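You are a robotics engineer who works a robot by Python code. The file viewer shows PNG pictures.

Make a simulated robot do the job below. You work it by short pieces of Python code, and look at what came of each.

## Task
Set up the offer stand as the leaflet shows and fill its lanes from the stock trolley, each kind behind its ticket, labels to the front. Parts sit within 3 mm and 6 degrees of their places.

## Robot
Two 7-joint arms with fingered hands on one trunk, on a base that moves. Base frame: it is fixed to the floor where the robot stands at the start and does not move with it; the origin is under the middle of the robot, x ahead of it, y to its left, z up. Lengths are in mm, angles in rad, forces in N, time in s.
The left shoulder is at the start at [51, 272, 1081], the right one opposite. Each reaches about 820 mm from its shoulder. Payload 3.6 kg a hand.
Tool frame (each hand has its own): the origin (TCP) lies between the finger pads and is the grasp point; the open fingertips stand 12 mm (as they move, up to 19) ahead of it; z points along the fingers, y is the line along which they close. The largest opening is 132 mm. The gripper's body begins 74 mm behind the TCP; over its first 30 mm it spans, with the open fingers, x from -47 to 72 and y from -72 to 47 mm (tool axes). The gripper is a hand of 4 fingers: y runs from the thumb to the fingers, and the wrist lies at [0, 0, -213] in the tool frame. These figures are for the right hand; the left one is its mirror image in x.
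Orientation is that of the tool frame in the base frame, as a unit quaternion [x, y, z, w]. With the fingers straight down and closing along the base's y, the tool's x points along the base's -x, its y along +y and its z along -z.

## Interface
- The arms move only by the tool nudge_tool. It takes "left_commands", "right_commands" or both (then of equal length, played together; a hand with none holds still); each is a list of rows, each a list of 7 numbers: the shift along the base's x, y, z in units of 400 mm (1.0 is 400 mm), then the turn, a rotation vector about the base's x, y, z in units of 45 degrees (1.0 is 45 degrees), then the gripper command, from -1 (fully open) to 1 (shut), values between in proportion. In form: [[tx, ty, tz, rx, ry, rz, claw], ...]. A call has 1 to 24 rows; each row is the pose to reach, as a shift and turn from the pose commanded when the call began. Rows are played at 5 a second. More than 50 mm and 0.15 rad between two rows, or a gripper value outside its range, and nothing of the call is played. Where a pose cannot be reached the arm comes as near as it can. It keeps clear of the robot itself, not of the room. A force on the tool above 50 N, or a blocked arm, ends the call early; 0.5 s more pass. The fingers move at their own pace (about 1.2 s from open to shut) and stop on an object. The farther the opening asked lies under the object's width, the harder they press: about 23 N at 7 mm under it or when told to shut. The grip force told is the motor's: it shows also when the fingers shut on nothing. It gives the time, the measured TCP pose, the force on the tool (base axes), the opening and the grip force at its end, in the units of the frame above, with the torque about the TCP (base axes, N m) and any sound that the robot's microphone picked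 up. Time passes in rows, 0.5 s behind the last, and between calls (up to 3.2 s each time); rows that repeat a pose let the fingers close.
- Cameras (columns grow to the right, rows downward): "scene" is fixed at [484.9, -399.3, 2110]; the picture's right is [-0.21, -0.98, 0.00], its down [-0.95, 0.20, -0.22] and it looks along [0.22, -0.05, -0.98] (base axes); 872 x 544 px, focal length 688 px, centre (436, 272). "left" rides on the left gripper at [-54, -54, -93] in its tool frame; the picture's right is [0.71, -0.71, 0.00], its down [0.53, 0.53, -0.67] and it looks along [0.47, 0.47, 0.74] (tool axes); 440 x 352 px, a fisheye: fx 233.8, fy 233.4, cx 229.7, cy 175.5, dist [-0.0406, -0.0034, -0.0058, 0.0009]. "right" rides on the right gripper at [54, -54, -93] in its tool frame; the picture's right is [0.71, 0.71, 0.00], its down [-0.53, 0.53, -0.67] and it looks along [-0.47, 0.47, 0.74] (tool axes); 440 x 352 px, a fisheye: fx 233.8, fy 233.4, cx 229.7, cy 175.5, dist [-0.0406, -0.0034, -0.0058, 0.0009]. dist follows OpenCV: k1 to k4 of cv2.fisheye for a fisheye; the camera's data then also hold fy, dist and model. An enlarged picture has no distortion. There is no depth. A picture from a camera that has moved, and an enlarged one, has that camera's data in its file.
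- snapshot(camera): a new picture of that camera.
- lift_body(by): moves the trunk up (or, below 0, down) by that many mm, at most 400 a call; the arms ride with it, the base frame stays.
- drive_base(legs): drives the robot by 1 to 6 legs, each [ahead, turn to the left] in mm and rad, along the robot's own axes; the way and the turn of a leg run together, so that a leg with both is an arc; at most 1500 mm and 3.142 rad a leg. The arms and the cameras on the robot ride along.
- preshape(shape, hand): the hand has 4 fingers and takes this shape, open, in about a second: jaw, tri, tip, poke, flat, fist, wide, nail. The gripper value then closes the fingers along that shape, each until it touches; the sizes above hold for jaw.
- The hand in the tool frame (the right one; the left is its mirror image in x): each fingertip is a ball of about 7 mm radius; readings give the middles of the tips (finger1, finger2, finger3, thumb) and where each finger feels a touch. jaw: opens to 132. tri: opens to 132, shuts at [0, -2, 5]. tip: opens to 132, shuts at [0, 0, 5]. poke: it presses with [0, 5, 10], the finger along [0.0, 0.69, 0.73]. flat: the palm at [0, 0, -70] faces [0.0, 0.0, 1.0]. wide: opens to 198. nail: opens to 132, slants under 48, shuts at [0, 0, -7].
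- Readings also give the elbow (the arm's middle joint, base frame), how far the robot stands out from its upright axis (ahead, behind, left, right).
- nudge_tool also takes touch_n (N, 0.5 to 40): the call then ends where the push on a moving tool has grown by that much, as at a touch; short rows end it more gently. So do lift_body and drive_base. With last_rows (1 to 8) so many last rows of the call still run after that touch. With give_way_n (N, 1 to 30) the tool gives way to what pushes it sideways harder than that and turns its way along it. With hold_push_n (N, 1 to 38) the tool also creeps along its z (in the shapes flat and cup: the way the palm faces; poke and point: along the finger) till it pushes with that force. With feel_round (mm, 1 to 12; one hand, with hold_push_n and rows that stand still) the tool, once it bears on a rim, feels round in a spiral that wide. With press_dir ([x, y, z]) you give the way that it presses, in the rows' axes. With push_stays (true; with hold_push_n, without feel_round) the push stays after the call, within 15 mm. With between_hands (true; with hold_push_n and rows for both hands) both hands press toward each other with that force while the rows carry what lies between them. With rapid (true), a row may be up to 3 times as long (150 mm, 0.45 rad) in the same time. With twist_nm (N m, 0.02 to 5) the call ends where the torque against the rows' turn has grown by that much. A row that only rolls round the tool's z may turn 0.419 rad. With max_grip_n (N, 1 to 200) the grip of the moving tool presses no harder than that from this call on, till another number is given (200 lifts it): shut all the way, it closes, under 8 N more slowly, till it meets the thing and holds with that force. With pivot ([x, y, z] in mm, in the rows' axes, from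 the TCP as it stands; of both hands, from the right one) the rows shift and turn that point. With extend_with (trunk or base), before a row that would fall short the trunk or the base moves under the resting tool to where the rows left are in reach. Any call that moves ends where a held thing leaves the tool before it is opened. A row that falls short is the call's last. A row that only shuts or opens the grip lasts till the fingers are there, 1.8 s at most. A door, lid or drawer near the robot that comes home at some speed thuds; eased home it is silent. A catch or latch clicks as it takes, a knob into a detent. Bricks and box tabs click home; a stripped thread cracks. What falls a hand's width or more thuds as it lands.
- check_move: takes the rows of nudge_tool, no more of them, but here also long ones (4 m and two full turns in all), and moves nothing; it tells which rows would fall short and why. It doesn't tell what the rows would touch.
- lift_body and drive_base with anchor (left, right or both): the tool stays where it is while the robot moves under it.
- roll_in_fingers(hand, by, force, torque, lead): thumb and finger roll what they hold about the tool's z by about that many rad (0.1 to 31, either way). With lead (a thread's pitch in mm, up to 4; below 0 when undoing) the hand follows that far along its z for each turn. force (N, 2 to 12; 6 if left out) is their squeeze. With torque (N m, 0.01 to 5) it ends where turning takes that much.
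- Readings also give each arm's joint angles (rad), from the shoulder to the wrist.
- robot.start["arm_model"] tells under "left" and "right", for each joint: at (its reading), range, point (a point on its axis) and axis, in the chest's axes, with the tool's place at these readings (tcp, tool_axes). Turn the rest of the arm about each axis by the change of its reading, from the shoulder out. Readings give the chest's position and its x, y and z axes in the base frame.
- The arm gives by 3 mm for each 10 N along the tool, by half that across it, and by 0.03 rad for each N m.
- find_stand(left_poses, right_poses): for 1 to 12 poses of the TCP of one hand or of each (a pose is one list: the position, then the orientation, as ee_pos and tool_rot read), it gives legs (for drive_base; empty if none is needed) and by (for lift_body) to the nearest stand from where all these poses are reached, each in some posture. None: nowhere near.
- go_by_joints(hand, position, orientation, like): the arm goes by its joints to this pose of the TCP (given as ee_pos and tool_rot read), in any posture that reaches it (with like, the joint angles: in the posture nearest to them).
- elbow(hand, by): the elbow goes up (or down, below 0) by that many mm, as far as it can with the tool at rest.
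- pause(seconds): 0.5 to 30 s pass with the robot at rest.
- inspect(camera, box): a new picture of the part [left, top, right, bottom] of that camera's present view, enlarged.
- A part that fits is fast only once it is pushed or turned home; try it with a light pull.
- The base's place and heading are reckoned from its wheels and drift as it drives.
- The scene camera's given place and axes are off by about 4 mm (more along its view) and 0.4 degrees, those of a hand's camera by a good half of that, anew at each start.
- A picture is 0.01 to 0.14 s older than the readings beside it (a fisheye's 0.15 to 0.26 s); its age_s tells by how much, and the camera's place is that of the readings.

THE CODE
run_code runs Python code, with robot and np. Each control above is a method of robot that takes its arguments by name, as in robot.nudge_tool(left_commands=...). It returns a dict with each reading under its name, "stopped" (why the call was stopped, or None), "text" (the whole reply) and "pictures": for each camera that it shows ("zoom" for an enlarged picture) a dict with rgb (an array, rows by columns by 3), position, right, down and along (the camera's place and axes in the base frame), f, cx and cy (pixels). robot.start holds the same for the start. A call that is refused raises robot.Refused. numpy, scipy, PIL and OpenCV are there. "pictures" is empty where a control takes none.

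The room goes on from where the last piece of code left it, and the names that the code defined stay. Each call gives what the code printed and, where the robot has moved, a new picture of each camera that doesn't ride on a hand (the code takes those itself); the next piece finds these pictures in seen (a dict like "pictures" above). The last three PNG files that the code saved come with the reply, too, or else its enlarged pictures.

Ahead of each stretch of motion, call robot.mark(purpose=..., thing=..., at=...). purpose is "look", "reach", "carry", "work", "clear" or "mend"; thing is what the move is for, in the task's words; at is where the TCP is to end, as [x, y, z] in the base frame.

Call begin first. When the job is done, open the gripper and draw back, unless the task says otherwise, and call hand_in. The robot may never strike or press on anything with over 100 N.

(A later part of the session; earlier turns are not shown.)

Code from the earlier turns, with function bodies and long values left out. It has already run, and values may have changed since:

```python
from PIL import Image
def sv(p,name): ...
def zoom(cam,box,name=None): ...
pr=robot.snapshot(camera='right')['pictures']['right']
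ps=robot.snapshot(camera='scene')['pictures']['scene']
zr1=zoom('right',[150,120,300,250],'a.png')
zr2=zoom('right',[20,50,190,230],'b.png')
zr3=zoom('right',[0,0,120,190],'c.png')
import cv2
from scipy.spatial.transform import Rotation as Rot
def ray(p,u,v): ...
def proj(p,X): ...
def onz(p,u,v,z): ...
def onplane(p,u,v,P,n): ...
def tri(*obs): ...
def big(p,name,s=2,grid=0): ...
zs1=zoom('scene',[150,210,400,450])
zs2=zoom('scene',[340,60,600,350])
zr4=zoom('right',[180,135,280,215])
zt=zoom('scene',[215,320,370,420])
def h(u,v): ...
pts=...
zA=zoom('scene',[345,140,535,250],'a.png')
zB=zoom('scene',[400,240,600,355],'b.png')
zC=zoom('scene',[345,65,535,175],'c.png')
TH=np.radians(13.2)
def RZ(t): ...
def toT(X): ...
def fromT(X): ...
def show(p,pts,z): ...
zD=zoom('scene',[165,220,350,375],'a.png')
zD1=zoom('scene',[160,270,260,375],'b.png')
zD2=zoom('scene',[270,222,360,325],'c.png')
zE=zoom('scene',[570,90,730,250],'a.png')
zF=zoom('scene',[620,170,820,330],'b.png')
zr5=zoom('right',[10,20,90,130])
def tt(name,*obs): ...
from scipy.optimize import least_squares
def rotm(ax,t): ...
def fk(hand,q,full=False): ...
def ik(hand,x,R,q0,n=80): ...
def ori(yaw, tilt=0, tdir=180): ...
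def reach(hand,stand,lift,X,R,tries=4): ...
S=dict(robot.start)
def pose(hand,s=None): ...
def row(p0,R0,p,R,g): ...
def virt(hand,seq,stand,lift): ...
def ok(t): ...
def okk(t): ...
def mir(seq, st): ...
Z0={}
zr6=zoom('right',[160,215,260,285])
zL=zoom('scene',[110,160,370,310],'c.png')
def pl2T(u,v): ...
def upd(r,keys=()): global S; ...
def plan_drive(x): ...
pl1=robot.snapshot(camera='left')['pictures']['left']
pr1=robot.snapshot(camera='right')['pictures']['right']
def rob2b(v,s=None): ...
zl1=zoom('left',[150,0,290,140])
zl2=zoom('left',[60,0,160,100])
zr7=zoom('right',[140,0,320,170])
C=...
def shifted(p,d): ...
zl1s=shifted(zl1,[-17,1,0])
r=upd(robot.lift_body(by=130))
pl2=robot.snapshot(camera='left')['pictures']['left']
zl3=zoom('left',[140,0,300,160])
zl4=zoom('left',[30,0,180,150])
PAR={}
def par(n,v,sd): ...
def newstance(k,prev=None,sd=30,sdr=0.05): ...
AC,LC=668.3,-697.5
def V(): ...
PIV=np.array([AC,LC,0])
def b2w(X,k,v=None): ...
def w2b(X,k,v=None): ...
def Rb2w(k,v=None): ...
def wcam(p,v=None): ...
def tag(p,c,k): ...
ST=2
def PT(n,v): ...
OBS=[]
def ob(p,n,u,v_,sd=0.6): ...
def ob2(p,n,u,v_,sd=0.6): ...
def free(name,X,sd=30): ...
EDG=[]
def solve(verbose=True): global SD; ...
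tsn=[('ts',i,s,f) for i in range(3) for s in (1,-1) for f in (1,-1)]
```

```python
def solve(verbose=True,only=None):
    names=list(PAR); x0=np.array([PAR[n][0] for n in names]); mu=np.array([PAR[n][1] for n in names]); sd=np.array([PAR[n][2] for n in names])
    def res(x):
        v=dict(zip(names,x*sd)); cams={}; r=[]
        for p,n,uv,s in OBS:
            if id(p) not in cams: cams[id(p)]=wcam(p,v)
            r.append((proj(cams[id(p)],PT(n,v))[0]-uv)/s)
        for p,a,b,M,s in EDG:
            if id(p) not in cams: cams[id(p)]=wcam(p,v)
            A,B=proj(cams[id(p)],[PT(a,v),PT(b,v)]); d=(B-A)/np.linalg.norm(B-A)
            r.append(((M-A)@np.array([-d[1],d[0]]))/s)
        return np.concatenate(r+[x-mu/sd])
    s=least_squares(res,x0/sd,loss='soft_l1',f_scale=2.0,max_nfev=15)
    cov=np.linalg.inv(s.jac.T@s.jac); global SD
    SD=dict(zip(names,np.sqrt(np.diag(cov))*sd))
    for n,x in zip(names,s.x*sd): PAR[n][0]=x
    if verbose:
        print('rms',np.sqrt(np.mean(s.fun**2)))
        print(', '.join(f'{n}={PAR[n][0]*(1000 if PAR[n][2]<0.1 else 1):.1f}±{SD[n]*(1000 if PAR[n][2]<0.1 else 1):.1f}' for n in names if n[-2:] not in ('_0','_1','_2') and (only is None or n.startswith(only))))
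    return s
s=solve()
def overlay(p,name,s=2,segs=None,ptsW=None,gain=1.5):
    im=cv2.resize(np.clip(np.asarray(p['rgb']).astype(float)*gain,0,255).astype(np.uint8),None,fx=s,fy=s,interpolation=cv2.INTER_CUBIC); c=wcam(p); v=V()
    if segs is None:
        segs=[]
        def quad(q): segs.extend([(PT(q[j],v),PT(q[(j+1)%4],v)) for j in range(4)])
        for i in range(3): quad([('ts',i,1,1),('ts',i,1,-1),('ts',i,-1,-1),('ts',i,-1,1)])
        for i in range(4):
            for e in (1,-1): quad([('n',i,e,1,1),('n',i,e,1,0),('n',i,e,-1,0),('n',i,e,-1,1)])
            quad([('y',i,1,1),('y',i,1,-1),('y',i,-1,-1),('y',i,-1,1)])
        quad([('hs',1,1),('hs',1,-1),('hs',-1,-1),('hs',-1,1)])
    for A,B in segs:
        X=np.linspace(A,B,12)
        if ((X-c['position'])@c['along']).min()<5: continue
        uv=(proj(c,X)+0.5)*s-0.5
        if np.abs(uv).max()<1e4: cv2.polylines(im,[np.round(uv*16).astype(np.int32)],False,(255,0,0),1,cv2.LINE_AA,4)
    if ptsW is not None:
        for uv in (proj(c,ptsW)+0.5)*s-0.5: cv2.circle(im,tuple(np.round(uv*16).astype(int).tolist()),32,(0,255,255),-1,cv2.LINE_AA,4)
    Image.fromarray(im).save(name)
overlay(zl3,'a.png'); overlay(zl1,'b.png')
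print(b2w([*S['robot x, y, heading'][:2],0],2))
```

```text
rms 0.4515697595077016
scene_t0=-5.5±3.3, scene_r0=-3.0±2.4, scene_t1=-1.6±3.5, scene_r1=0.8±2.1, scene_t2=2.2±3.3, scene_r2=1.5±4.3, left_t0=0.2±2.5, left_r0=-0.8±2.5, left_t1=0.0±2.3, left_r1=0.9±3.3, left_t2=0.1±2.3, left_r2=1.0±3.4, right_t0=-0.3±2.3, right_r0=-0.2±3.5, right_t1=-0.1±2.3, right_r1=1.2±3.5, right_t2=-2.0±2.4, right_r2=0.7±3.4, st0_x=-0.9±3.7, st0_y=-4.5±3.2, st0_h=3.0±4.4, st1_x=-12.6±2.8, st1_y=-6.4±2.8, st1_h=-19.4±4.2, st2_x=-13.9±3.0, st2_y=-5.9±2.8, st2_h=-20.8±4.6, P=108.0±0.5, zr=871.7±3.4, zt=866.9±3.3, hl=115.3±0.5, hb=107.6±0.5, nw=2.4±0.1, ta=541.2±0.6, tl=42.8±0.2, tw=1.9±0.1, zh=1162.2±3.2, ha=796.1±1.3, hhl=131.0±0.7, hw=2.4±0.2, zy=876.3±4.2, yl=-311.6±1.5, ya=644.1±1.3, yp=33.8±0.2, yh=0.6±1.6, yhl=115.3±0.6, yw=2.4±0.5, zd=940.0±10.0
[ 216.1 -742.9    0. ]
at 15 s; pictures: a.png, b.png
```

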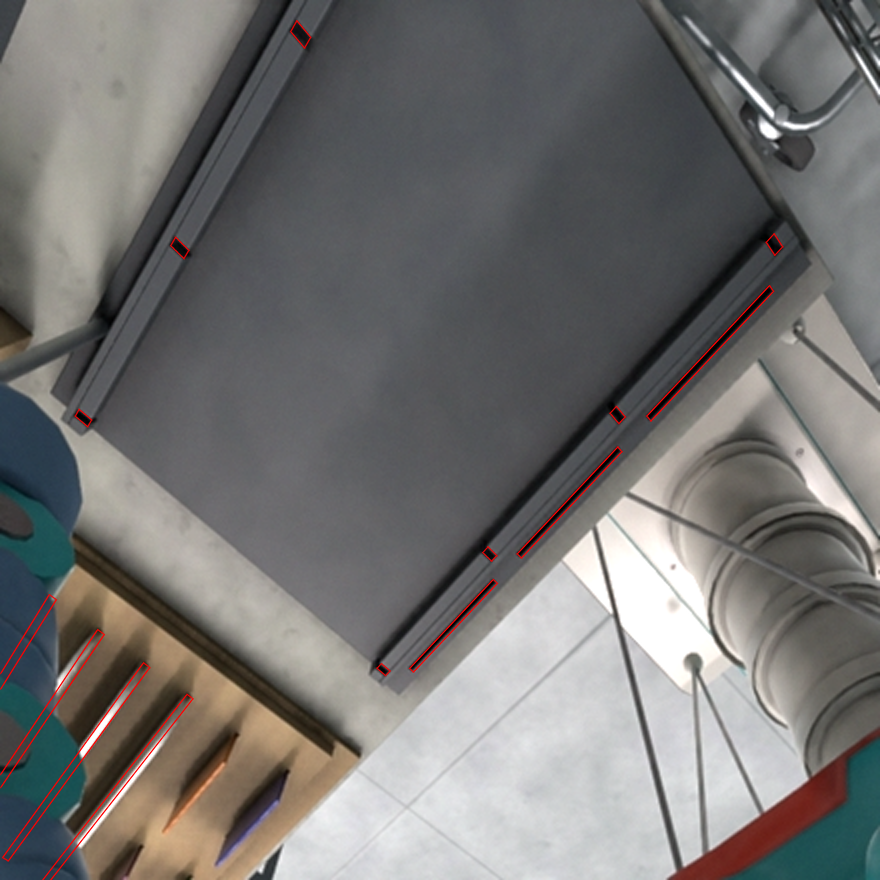

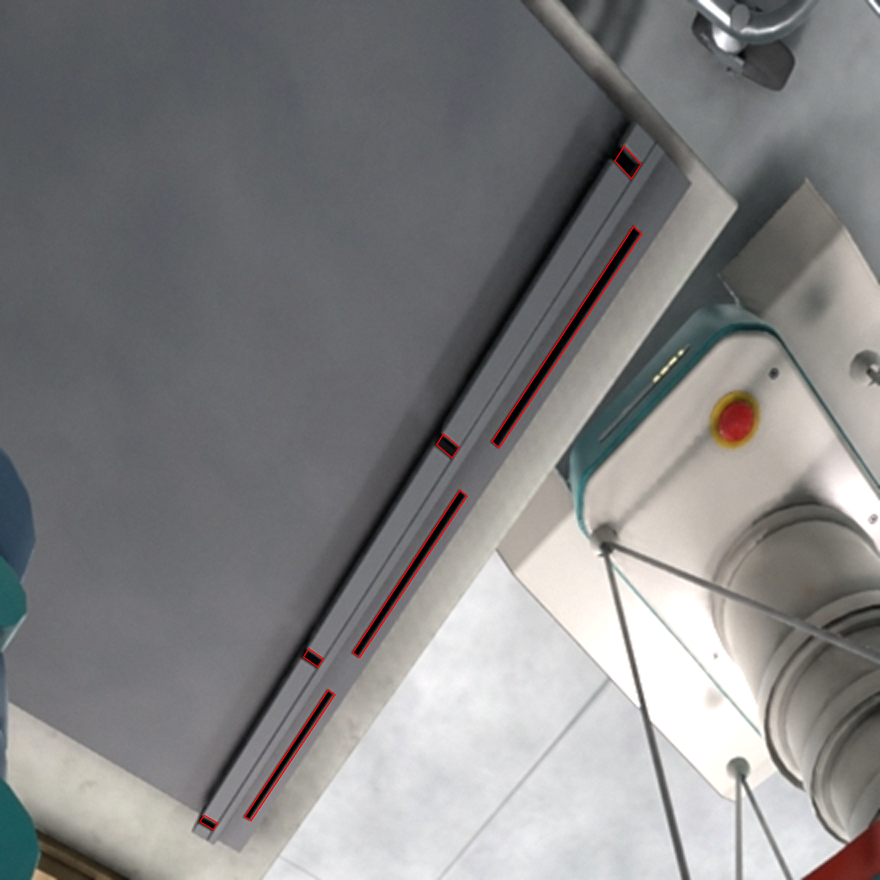

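```python
from scipy.spatial.transform import Slerp
GR={'left':-1.0,'right':-1.0}
def gv(w): return float(np.clip(1-w/66,-1,1))
def wpose(hand,s=None):
    p,R=pose(hand,s); return b2w(p,ST),Rb2w(ST)@R
def path(p0,R0,g0,wps,step=45,rstep=0.135,blend=40,ease=True,nmin=1):
    # wps: (X,R,g); corners rounded; returns samples
    P=[np.array(p0,float)]+[np.array(w[0],float) for w in wps]; Rs=[R0]+[w[1] for w in wps]; G=[g0]+[w[2] for w in wps]
    n=len(wps); L=[]
    for i in range(n):
        L.append(max(np.linalg.norm(P[i+1]-P[i])/step,np.linalg.norm(Rot.from_matrix(Rs[i+1]@Rs[i].T).as_rotvec())/rstep,1e-3))
    T=np.r_[0,np.cumsum(L)]; sl=Slerp(T,Rot.from_matrix(np.array(Rs)))
    def lin(t):
        t=float(np.clip(t,0,T[-1])); return np.array([np.interp(t,T,[p[k] for p in P]) for k in range(3)]),sl(t),np.interp(t,T,G)
    def at(t):
        x,r,g=lin(t)
        for i in range(1,n):
            b=min(blend/step,L[i-1]/2,L[i]/2)
            if b>0 and abs(t-T[i])<b:
                u=(t-T[i]+b)/(2*b); xa,ra,_=lin(T[i]-b); xb,rb,_=lin(T[i]+b)
                x=(1-u)**2*xa+2*u*(1-u)*P[i]+u*u*xb
                rc=Rot.from_matrix(Rs[i]); r=Rot.from_rotvec((1-u)**2*(ra*rc.inv()).as_rotvec()+u*u*(rb*rc.inv()).as_rotvec())*rc
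        return x,r.as_matrix(),g
    N=max(nmin,int(np.ceil(T[-1]-1e-6)))
    while True:
        w=np.ones(N)
        if ease and N>=3: w[0]=0.5; w[-1]=0.35; w[-2]=0.75 if N>=5 else 1
        if T[-1]/w.sum()<=1.06: break
        N+=1
    return [at(t) for t in np.cumsum(w)/w.sum()*T[-1]]
def mkrows(hand,wps,**kw):
    p0,R0=wpose(hand); wps=[(w[0],R0 if w[1] is None else w[1],GR[hand] if len(w)<3 or w[2] is None else w[2]) for w in wps]
    sm=path(p0,R0,GR[hand],wps,**kw); B=Rb2w(ST).T
    return [[float(c) for c in list(B@(x-p0)/400)+list(B@Rot.from_matrix(R@R0.T).as_rotvec()/(np.pi/4))+[np.clip(g,-1,1)]] for x,R,g in sm]
def rep(hand):
    p,R=wpose(hand); F=Rb2w(ST)@np.array(S[hand+'_contact_force']); M=Rb2w(ST)@np.array(S[hand+'_ft_torque'])
    yaw=np.degrees(np.arctan2(-R[0,1],R[1,1]))
    print(hand,'W',p,'yaw %.2f'%yaw,'zaxis',np.round(R[:,2]*1000),'F',F,'M',np.round(M*1000),'w',S[hand+'_grip_width'],'gf',S[hand+'_grasp_force'],'t',S['clock'])
    for ln in S['text'].split('\n'):
        if any(k in ln.lower() for k in ('sound','touch','short','click','thud','heard','mean')): print('  ',ln)
def chk(hand,wps,**kw):
    rows=mkrows(hand,wps,**kw); 
    if len(rows)>24: rows=[rows[int(i)] for i in np.linspace(0,len(rows)-1,24)]
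    t=robot.check_move(**{hand+'_commands':rows})['text']; return t.split('\n')[0]
def go(hand,wps,opts={},check=True,hold=0,**kw):
    rows=mkrows(hand,wps,**kw); rows+= [rows[-1]]*hold
    assert len(rows)<=24,len(rows)
    if check:
        t=robot.check_move(**{hand+'_commands':rows})['text']
        if not t.startswith('every'): raise RuntimeError(t)
    r=upd(robot.nudge_tool(**{hand+'_commands':rows},**opts)); GR[hand]=rows[-1][6]; rep(hand); return r
def mark(purpose,thing,XW): robot.mark(purpose=purpose,thing=thing,at=[float(c) for c in w2b(XW,ST)])
def snap(cam): return tag(robot.snapshot(camera=cam)['pictures'][cam],cam,0 if cam=='scene' else ST)
def zm(cam,box): return tag(zoom(cam,[int(b) for b in box]),cam,0 if cam=='scene' else ST)
v=V(); rep('left')
hov=[v['ya'],v['yl'],990]
print(chk('left',[([640,-380,1120],ori(-75)),(hov,ori(-90)),([746,-312,935],ori(-90)),([746,-312,1010],ori(-90)),([668,-536,1000],ori(0)),([668,-860,1000],ori(0)),([668,-860,925],ori(0))]))
mark('reach','divider 1',[v['ya'],v['yl'],935])
r=upd(robot.preshape(shape='tip',hand='left')); print(S['left_fingertips'])
r=go('left',[([644,-340,1110],ori(-82),gv(24)),(hov,ori(-90),gv(20))],blend=80)
print(S['left_fingertips'],S['left_joint angles'])
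pl3=snap('left'); overlay(pl3,'a.png')
```

```text
left W [ 636.5 -731.2 1360.5] yaw -1.18 zaxis [   -2.    -2. -1000.] F [-0.1 -0.2 -0.8] M [-19.   5.  50.] w 131.9 gf 0.0 t 15.0
every row is in reach
[[-92.7, -0.4, -6.9], [0.3, 74.2, 6.1], [92.9, 0.2, -6.8], [0.3, -72.7, 4.4]]
left W [ 641.8 -312.   992.3] yaw -90.01 zaxis [   -0.    -3. -1000.] F [ 0.2 -0.6  0.1] M [-27.  17. -20.] w 20.4 gf 0.0 t 19.8
[[-93.3, -0.1, -6.0], [0.2, 15.9, 4.7], [93.4, 0.5, -5.1], [0.3, -17.7, 5.3]] [1.525, 1.6, -1.618, 1.861, -1.356, 1.312, -2.597]
at 20 s; pictures: scene, a.png
```

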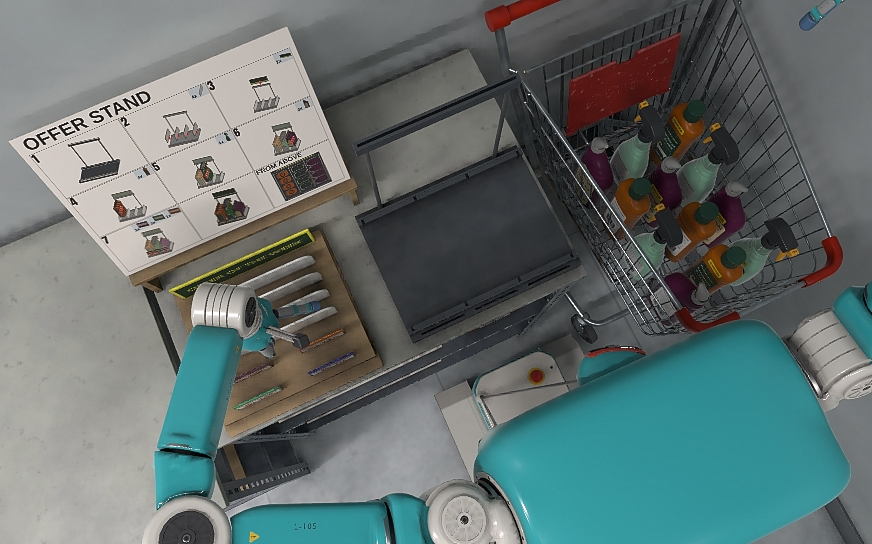

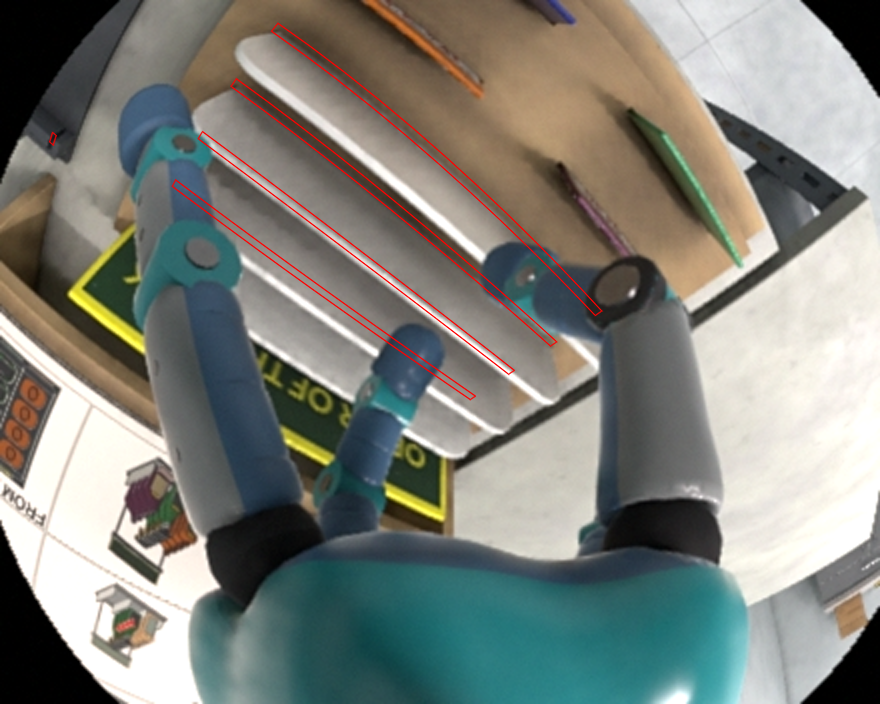

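```python
zl5=zm('left',[90,0,270,150]); overlay(zl5,'a.png',gain=1.1)
zl6=zm('left',[170,30,390,230]); overlay(zl6,'b.png',gain=1.1)
zs3=zm('scene',[225,280,350,365])
p,R=wpose('left'); tips=np.array(S['left_fingertips'])@R.T+p
overlay(zs3,'c.png',s=1,ptsW=np.vstack([tips,wcam(pl3)['position']]),gain=1.3)
```

```text
at 20 s; pictures: a.png, b.png, c.png
```

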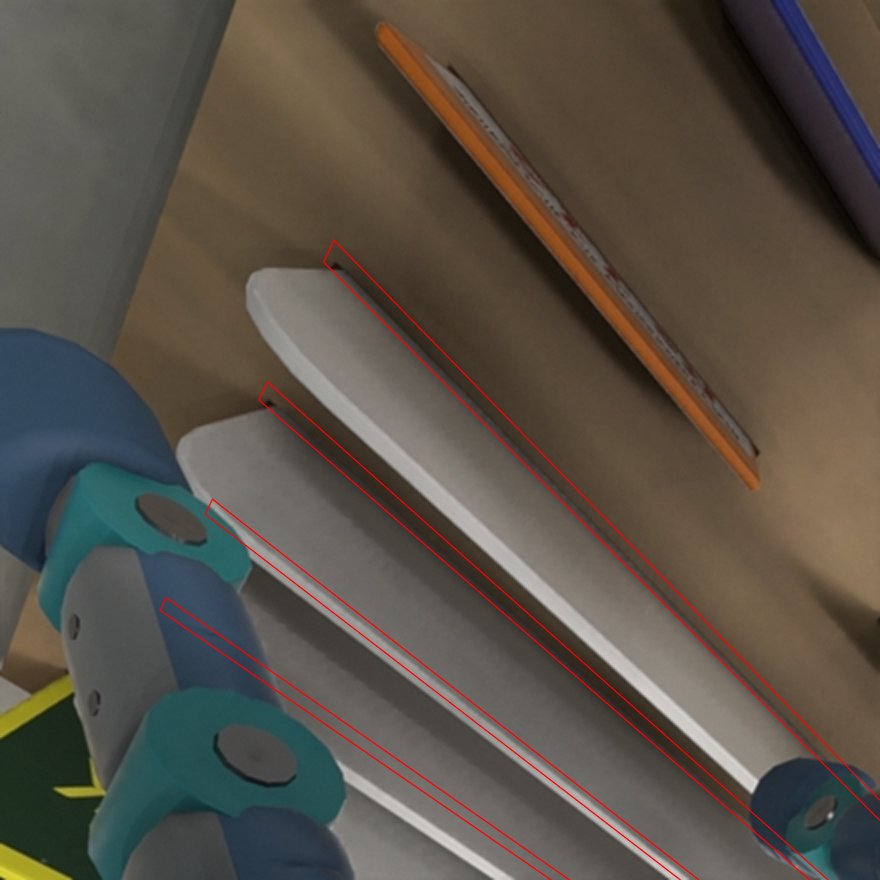

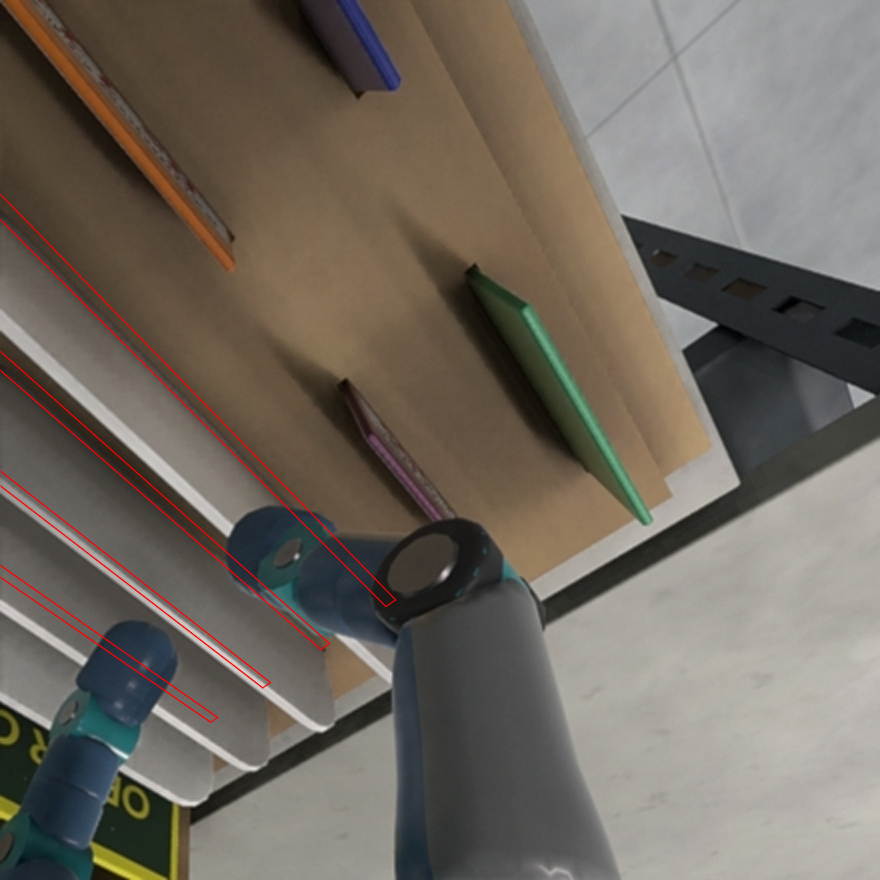

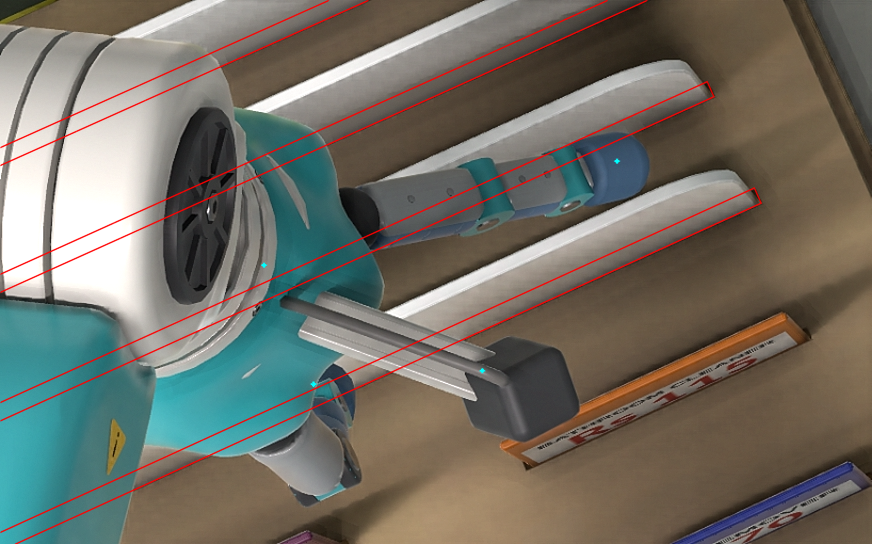

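```python
from scipy.ndimage import map_coordinates, gaussian_filter1d
def gray(p): return np.asarray(p['rgb']).astype(float).mean(2)
def band(p,A,B,n=8,rng_=10,sign=1,wmin=1.0,wmax=14,img=None):
    # centre of a bright (sign=1) or dark (-1) band near the projected segment A-B
    c=wcam(p); g=gray(p) if img is None else img; out=[]
    for t in np.linspace(0,1,n):
        X=A+(B-A)*t; uv,uv2=proj(c,[X,X+(B-A)*0.01]); d=(uv2-uv)/np.linalg.norm(uv2-uv); nn=np.array([-d[1],d[0]])
        if not(3<uv[0]<g.shape[1]-3 and 3<uv[1]<g.shape[0]-3): continue
        s=np.arange(-rng_,rng_+.01,0.1); pr_=np.mean([map_coordinates(g,[uv[1]+s*nn[1]+k*d[1],uv[0]+s*nn[0]+k*d[0]],order=1,mode='nearest') for k in range(-3,4)],0)*sign
        dg=gaussian_filter1d(pr_,5,order=1); sc=np.minimum(dg[:,None],-dg[None,:])+0.3*(dg[:,None]-dg[None,:]); W=s[None,:]-s[:,None]; sc[(W<wmin)|(W>wmax)]=-1e9
        i,j=np.unravel_index(sc.argmax(),sc.shape); out.append((*(uv+nn*(s[i]+s[j])/2),s[j]-s[i],sc.max()))
    return np.array(out)
_PT0=PT
def PT(n,v):
    if n[0]=='dt':
        _,i,y=n; return np.array([v['ya'],v['yl'],v['zd']])+RZ(v['yh'])@[i*v['yp']+v[f'lean{i}'],y,0]
    return _PT0(n,v)
for i in range(4): par(f'lean{i}',0,0.8)
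ob2(zl5,('y',0,-1,-1),337,263,1); ob2(zl5,('y',1,-1,-1),271,400,1); ob2(zl6,('y',1,1,-1),325,651,1)
ob2(zl5,('f','orBR'),452,65,1); ob2(zl5,('f','orBL'),759,454,1); ob2(zl6,('f','grBR'),476,264,1); ob2(zl6,('f','puBR'),347,379,1)
ob2(zl6,('f','grTR'),526,308,2); ob2(zl6,('f','grTL'),650,523,2); ob2(zl6,('f','blueTL'),397,88,2); ob2(zl5,('f','orTR'),383,27,2); ob2(zl5,('f','orTL'),755,488,2)
s=solve(False)
v=V()
for p,i,y0,y1 in [(zl5,0,-80,20),(zl5,1,-70,20),(zr4,0,-80,80),(zr4,1,-80,80),(zr4,2,-70,80),(zD,0,-80,80),(zD,1,-80,80),(zD,2,-80,80),(zD,3,-80,80),(zr6,3,-80,80)]:
    b=band(p,PT(('dt',i,y0),v),PT(('dt',i,y1),v),n=5,rng_=9); print(p['cam'],i,np.round(b[:,2],1),np.round(b[:,3],1))
    EDG.append((p,('dt',i,-90),('dt',i,90),b[:,:2],0.7))
s=solve()
v=V(); overlay(zl5,'a.png',gain=1.1,ptsW=[PT(('dt',i,y),v) for i in range(3) for y in range(-90,91,20)])
```

```text
left 0 [5.4 4.6 4.1 2.8 1.9] [1.4 1.7 2.1 2.1 0.1]
left 1 [2.6 3.  2.5 2.7] [1.1 1.  1.6 1.8]
right 0 [1.1 1.1 1.3 1.7 2. ] [0.5 0.8 1.  1.2 1.3]
right 1 [1.1 1.1 1.1 1.3 1.7] [0.3 0.6 0.9 1.1 1.2]
right 2 [12.8  1.1  1.1  1.1  1.3] [0.1 0.3 0.6 0.8 0.9]
scene 0 [7.4 7.5 7.5 7.5 7.3] [7.3 7.2 7.7 8.5 7.7]
scene 1 [7.2 7.2 7.4 7.3 7.1] [ 9.1  8.3  8.5 10.   9.6]
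scene 2 [7.  7.1 7.1 7.1 7.1] [ 8.6  9.2  9.6  9.5 10.1]
scene 3 [6.8 6.7 6.7 6.9 6.9] [6.8 7.1 6.7 6.7 7.5]
right 3 [2.9 1.1 2.5 2.9 3.2] [1.5 0.9 1.8 5.  5.4]
rms 2.0919694071940595
scene_t0=-4.0±3.1, scene_r0=-3.5±2.2, scene_t1=1.6±3.4, scene_r1=0.3±2.0, scene_t2=2.0±3.0, scene_r2=0.9±4.6, left_t0=-0.6±1.3, left_r0=-1.1±2.1, left_t1=-1.1±1.6, left_r1=-1.3±2.8, left_t2=-0.4±1.6, left_r2=0.4±3.2, right_t0=-0.8±2.4, right_r0=4.9±3.3, right_t1=1.0±2.2, right_r1=6.7±4.2, right_t2=-2.2±2.3, right_r2=5.8±3.8, st0_x=3.2±3.5, st0_y=-5.6±3.3, st0_h=2.3±4.8, st1_x=-14.6±0.8, st1_y=-6.5±0.9, st1_h=-18.5±3.9, st2_x=-16.1±1.2, st2_y=-6.5±1.2, st2_h=-16.9±3.9, P=107.9±0.4, zr=871.9±3.0, zt=867.1±2.9, hl=115.2±0.5, hb=107.5±0.4, nw=2.4±0.1, ta=541.3±0.5, tl=42.7±0.2, tw=1.9±0.1, zh=1162.9±2.9, ha=795.7±1.1, hhl=130.8±0.6, hw=2.4±0.2, zy=876.2±2.1, yl=-311.8±1.3, ya=643.9±0.7, yp=33.9±0.2, yh=-0.2±1.1, yhl=115.3±0.4, yw=2.3±0.4, zd=933.3±2.0, lean0=0.0±0.4, lean1=-0.2±0.4, lean2=-0.2±0.4, lean3=-0.0±0.4
at 20 s; pictures: a.png
```

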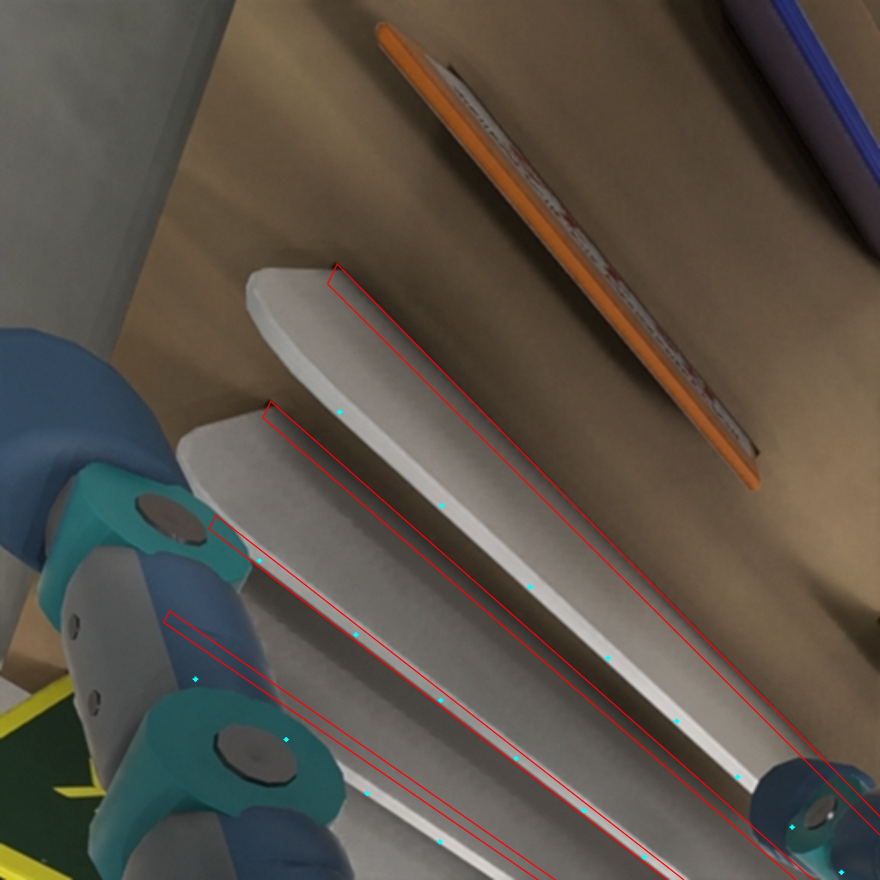

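```python
EDG.clear()
v=V()
for p,i,y0,y1,w0,w1 in [(zl5,0,-80,5,5,12),(zl5,1,-60,20,4,10),(zl5,2,-30,-10,4,10),(zr4,0,-80,80,2.5,7),(zr4,1,-80,80,2.5,7),(zr4,2,-70,80,2.5,7),(zD,0,-80,80,5,10),(zD,1,-80,80,5,10),(zD,2,-80,80,5,10),(zD,3,-80,80,5,10),(zr6,3,-80,80,2.5,7)]:
    b=band(p,PT(('dt',i,y0),v),PT(('dt',i,y1),v),n=5,rng_=16,wmin=w0,wmax=w1); print(p['cam'],i,np.round(b[:,2],1),np.round(b[:,3],1))
    EDG.append((p,('dt',i,-90),('dt',i,90),b[:,:2],0.7))
s=solve()
v=V(); overlay(zl5,'a.png',gain=1.1,ptsW=[PT(('dt',i,y),v) for i in range(3) for y in range(-90,91,20)])
rep('left')
```

```text
left 0 [9.8 9.1 8.4 8.  7.4] [3.7 4.3 4.6 5.5 5.5]
left 1 [7.6 7.1 6.7 6.2] [3.4 3.6 4.3 4.9]
left 2 [5.9 5.8 5.7 5.7] [5.8 5.9 6.1 6.2]
right 0 [4.9 4.9 4.8 4.5 4.5] [4.2 4.4 4.8 5.1 5.1]
right 1 [4.5 4.4 4.4 4.2 4.2] [5.2 5.6 5.5 5.9 6. ]
right 2 [4.3 4.2 4.1 4.1 4. ] [5.3 5.6 5.6 6.  5.8]
scene 0 [7.4 7.5 7.5 7.5 7.2] [7.2 7.2 7.9 8.6 7.6]
scene 1 [7.2 7.2 7.3 7.2 7.1] [9.2 8.8 8.5 9.5 9.5]
scene 2 [7.  7.1 7.2 7.1 7.1] [ 8.6  9.5  9.6  9.9 10. ]
scene 3 [7.  7.  7.  7.  7.1] [7.3 7.5 7.7 7.6 8.1]
right 3 [3.9 3.8 3.8 4.  3.5] [4.4 4.4 4.6 4.4 5.1]
rms 0.4313178249195508
scene_t0=-4.9±3.1, scene_r0=-2.1±2.1, scene_t1=-1.7±3.2, scene_r1=0.1±1.9, scene_t2=2.3±3.0, scene_r2=1.7±4.0, left_t0=-1.0±1.3, left_r0=0.0±2.0, left_t1=-0.6±1.6, left_r1=-0.8±2.7, left_t2=-0.7±1.5, left_r2=0.9±3.2, right_t0=-0.2±2.3, right_r0=-1.4±2.7, right_t1=0.1±2.2, right_r1=-0.2±3.2, right_t2=-2.1±2.3, right_r2=-0.7±3.0, st0_x=-2.0±3.2, st0_y=-4.3±3.0, st0_h=3.1±4.1, st1_x=-15.0±0.8, st1_y=-6.4±0.9, st1_h=-18.5±3.9, st2_x=-16.4±1.2, st2_y=-6.3±1.2, st2_h=-18.2±3.9, P=108.0±0.4, zr=872.0±3.0, zt=867.0±2.9, hl=115.3±0.5, hb=107.6±0.4, nw=2.4±0.1, ta=541.2±0.5, tl=42.8±0.2, tw=1.9±0.1, zh=1162.9±2.9, ha=795.6±1.1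, hhl=130.9±0.6, hw=2.4±0.2, zy=876.9±2.1, yl=-311.7±1.3, ya=644.1±0.7, yp=33.8±0.2, yh=0.0±1.1, yhl=115.3±0.4, yw=2.5±0.4, zd=931.6±1.9, lean0=-0.0±0.4, lean1=0.1±0.4, lean2=0.1±0.4, lean3=0.1±0.4
left W [ 638.3 -312.4  992.3] yaw -89.86 zaxis [   -0.    -3. -1000.] F [ 0.2 -0.6  0.1] M [-27.  17. -20.] w 20.4 gf 0.0 t 19.8
at 20 s; pictures: a.png
```

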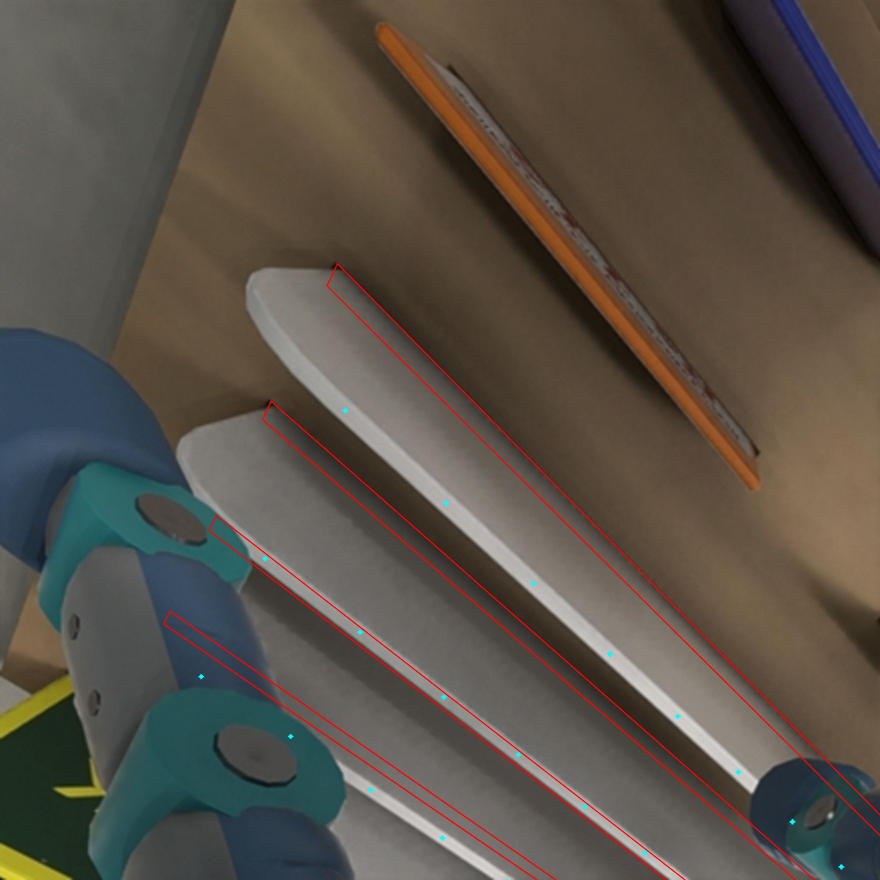

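```python
v=V()
r=go('left',[([v['ya'],v['yl'],960],ori(-90)),([v['ya'],v['yl'],927],ori(-90))],opts=dict(touch_n=1.5),step=8)
print(r['text'])
pl4=snap('left'); overlay(pl4,'a.png',gain=1.1)
```

```text
STOPPED: stopped in row 10 (left hand): the force on the tool changed by as much as was asked; the commanded pose now lies on the row's line, as far along as the tool got
left W [ 646.  -312.8  931.5] yaw -90.28 zaxis [    4.     1. -1000.] F [-1.9 -0.5  2.2] M [ 60. -88.   0.] w 20.1 gf 0.1 t 23.2
   left_touch: [-, [0.0, 32.5, -0.4], [92.0, -0.1, -0.7], -]
clock: 23.2
left_ee_pos: [708.1, -149.0, 931.5]
left_tool_rot: [0.616, 0.788, 0.002, 0.001]
left_contact_force: [-1.7, -0.9, 2.2]
left_ft_torque: [0.08, -0.07, 0.0]
left_grip_width: 20.1
left_grasp_force: 0.1
left_shape: tip
left_fingertips: [[-96.2, -0.7, -9.0], [-0.1, 16.8, 3.9], [91.5, -0.1, -5.5], [0.3, -17.7, 5.3]]
left_touch: [-, [0.0, 32.5, -0.4], [92.0, -0.1, -0.7], -]
left_joint angles: [1.405, 1.529, -1.648, 1.824, -1.433, 1.176, -2.59]
left_elbow: [442.5, -98.5, 1251.1]
right_ee_pos: [886.0, -984.5, 1389.8]
right_tool_rot: [-0.115, 0.993, 0.001, -0.001]
right_contact_force: [-0.1, 0.4, -0.3]
right_ft_torque: [0.01, 0.0, 0.01]
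right_grip_width: 131.9
right_grasp_force: 0.0
right_shape: jaw
right_fingertips: [[72.0, 0.9, 5.4], [0.9, 71.6, 5.1], [-71.1, -0.3, 5.0], [-0.1, -72.6, 5.6]]
right_joint angles: [2.7, 1.117, -2.412, 0.962, -0.723, 2.016, 1.676]
right_elbow: [640.1, -1046.8, 1464.6]
left joints allow a turn about the tool's z of: [0.349, -5.585]
trunk travel left (down, up): [-453.0, 223.0]
robot x, y, heading: [395.2, -673.7, 0.228]
stands out: [487.0, 260.0, 630.0, 493.0]
chest position: [402.2, -675.3, 1176.0]
chest axes: [[0.9738, 0.2265, -0.0205], [-0.2266, 0.974, 0.0002], [0.02, 0.0045, 0.9998]]
stopped in row 10 (left hand): the force on the tool changed by as much as was asked; the commanded pose now lies on the row's line, as far along as the tool got
at 23 s; pictures: scene, a.png
```

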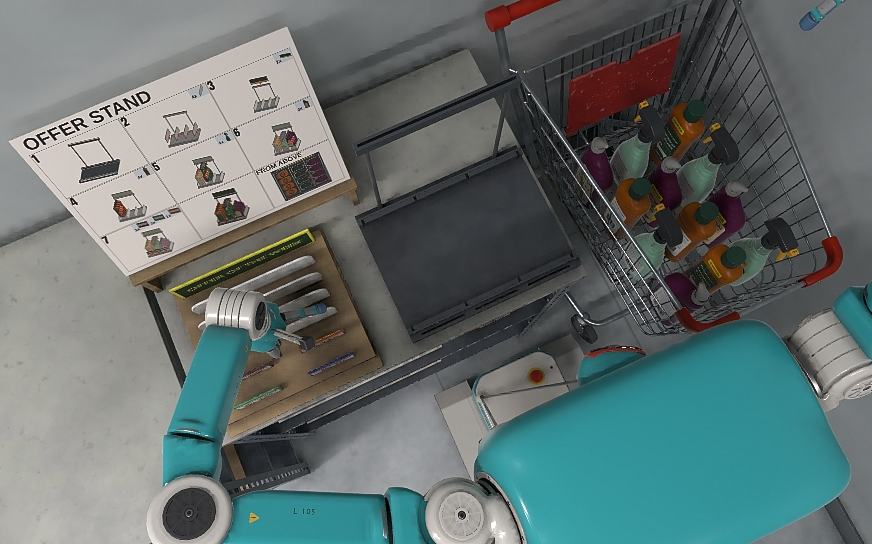

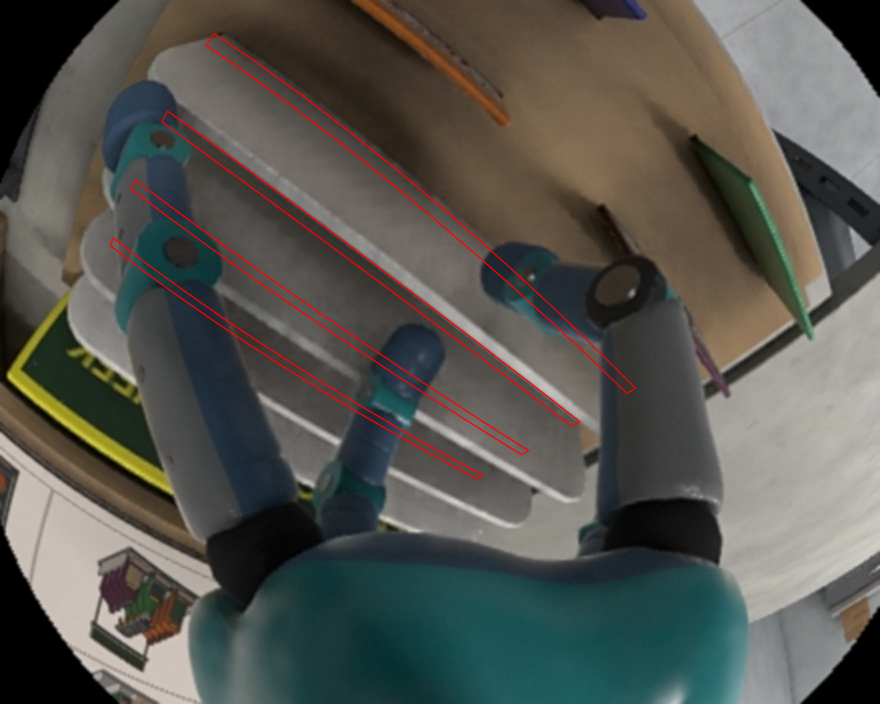

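```python
X=[v['ya'],v['yl'],928.5]
r=go('left',[([v['ya'],v['yl'],931],ori(-90),gv(13)),(X,ori(-90),gv(9)),(X,ori(-90),1)],step=2.5,ease=False,blend=0,hold=3,opts=dict(max_grip_n=15))
print(S['left_fingertips'])
pl5=snap('left'); overlay(pl5,'a.png',gain=1.1)
```

```text
left W [ 643.6 -311.4  930.1] yaw -89.86 zaxis [   -3.    -2. -1000.] F [0.6 0.4 4.5] M [-245.   11.   20.] w 12.8 gf 14.8 t 24.7
   left_mean force: [0.11, -0.2, 4.9]
   left_touch: [[-90.2, 0.4, -0.9], [0.2, 0.6, 1.8], [92.4, -0.4, -1.4], [0.8, -2.3, 1.5]]
   right_mean force: [0.06, -0.12, 0.03]
[[-91.4, 0.7, -4.8], [0.9, 5.6, 0.6], [91.5, -0.1, -5.5], [-0.4, -7.1, 2.2]]
at 25 s; pictures: scene, a.png
```

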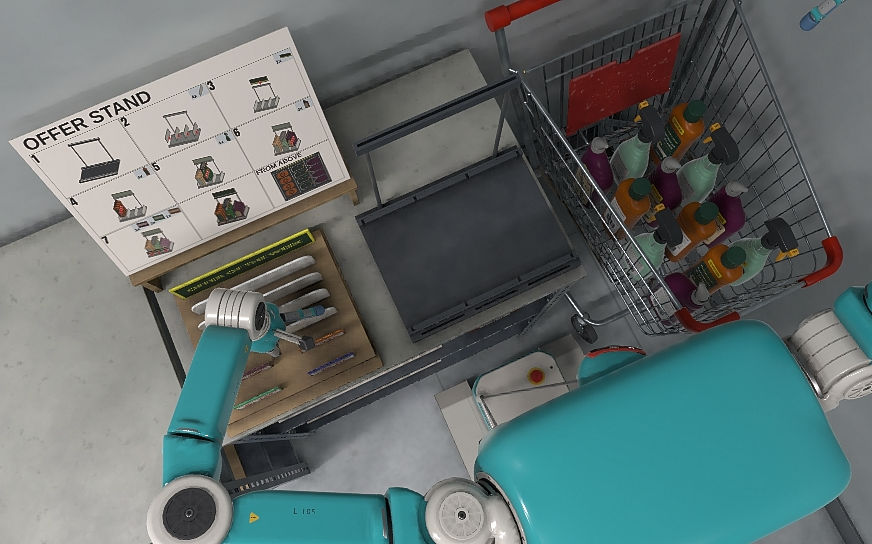

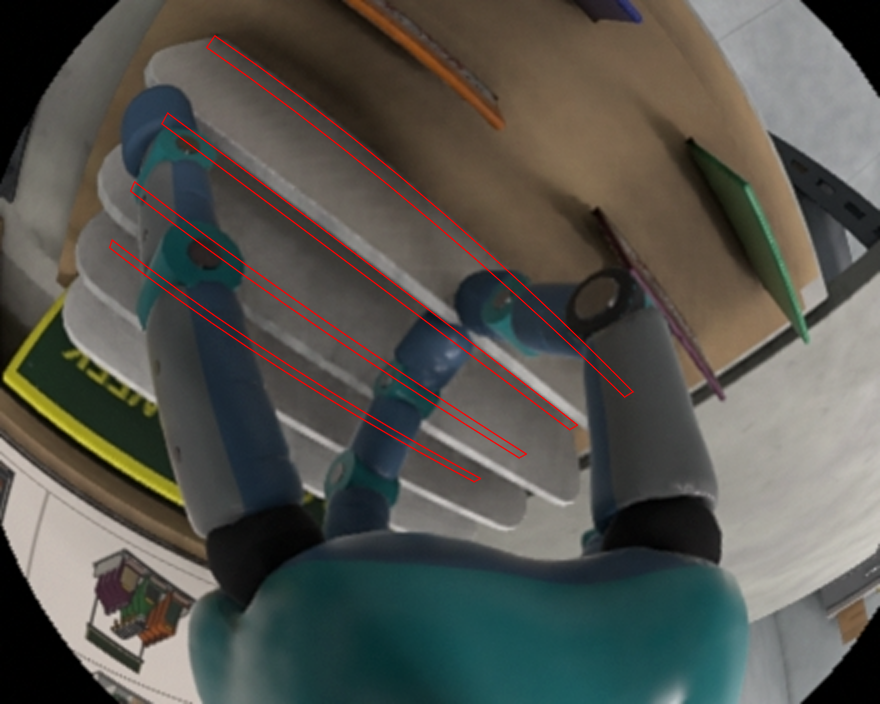

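```python
mark('carry','divider 1',[AC,LC+1.5*108,930])
r=go('left',[([v['ya'],v['yl'],943],ori(-90))],step=5,hold=1)
print(S['left_fingertips'])
pl6=snap('left'); overlay(pl6,'a.png',gain=1.1)
zl7=zm('left',[180,110,300,220]); big(zl7,'b.png')
```

```text
left W [ 641.9 -311.3  940.4] yaw -89.86 zaxis [   -5.     4. -1000.] F [-0.6 -0.2 -0.7] M [ -5.  22. -10.] w 11.7 gf 15.4 t 25.9
   left_touch: [[-89.7, 0.0, 0.8], [0.0, 0.9, 2.1], [90.8, 0.5, 0.1], [-0.2, -2.6, 2.4]]
[[-90.4, -0.1, -3.3], [0.9, 5.6, 0.6], [91.4, -0.6, -5.1], [-0.7, -7.7, 2.7]]
at 26 s; pictures: scene, a.png, b.png
```

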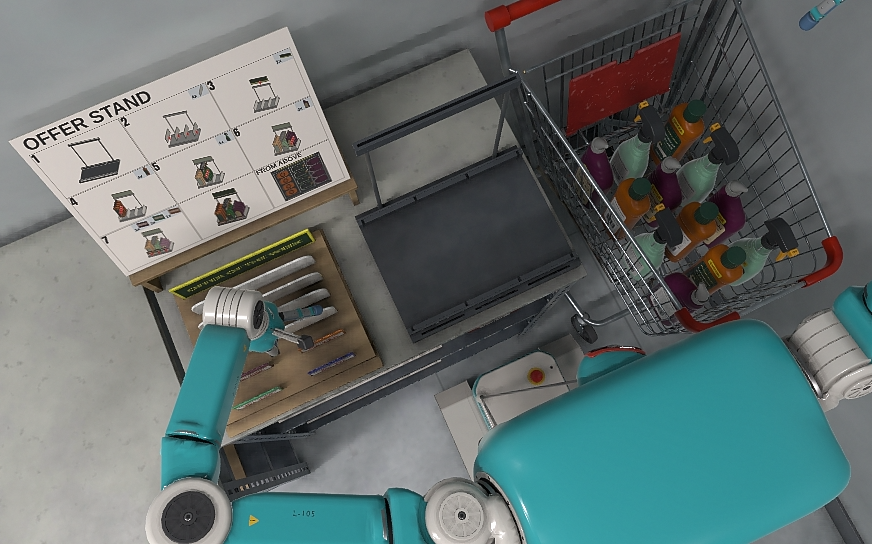

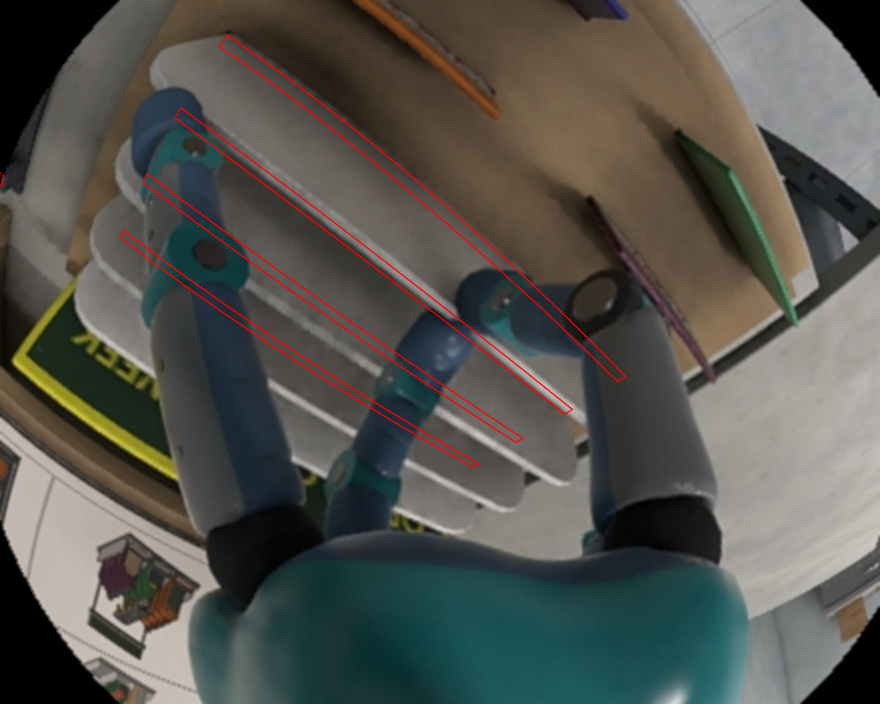

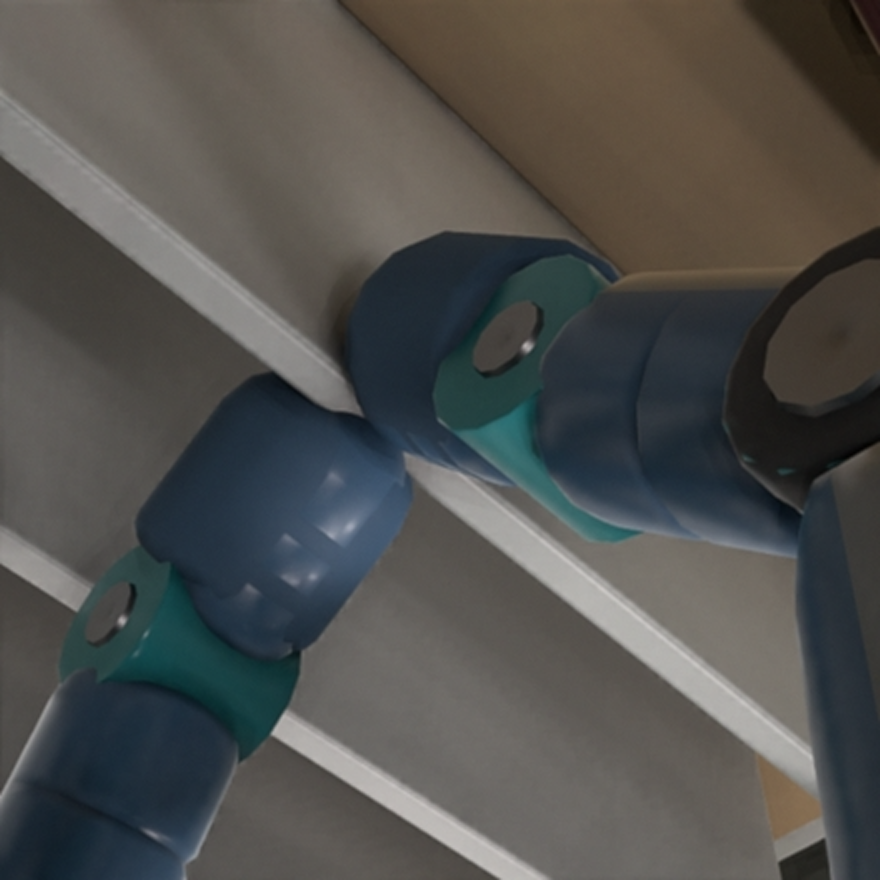

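```python
v=V(); l0=LC+1.5*v['P']
r=go('left',[([v['ya'],v['yl'],1025],ori(-90)),([660,-470,1025],ori(-20)),([AC,l0,1005],ori(0)),([AC,l0,972],ori(0))],step=25,rstep=0.11,blend=30)
print(S['left_fingertips'])
pl7=snap('left'); overlay(pl7,'a.png',gain=1.1)
```

```text
left W [ 669.3 -535.4  972.7] yaw -0.46 zaxis [   -1.     8. -1000.] F [-0.8  0.3 -0.9] M [53.  7. 10.] w 11.8 gf 15.1 t 30.3
   left_touch: [[-88.9, -0.8, 1.8], [0.0, 0.8, 0.9], [90.9, 0.6, 0.1], [0.4, -3.1, 1.6]]
[[-89.3, -0.4, -3.5], [0.9, 5.6, 0.6], [91.4, -0.6, -5.1], [-0.7, -7.7, 2.7]]
at 30 s; pictures: scene, a.png
```

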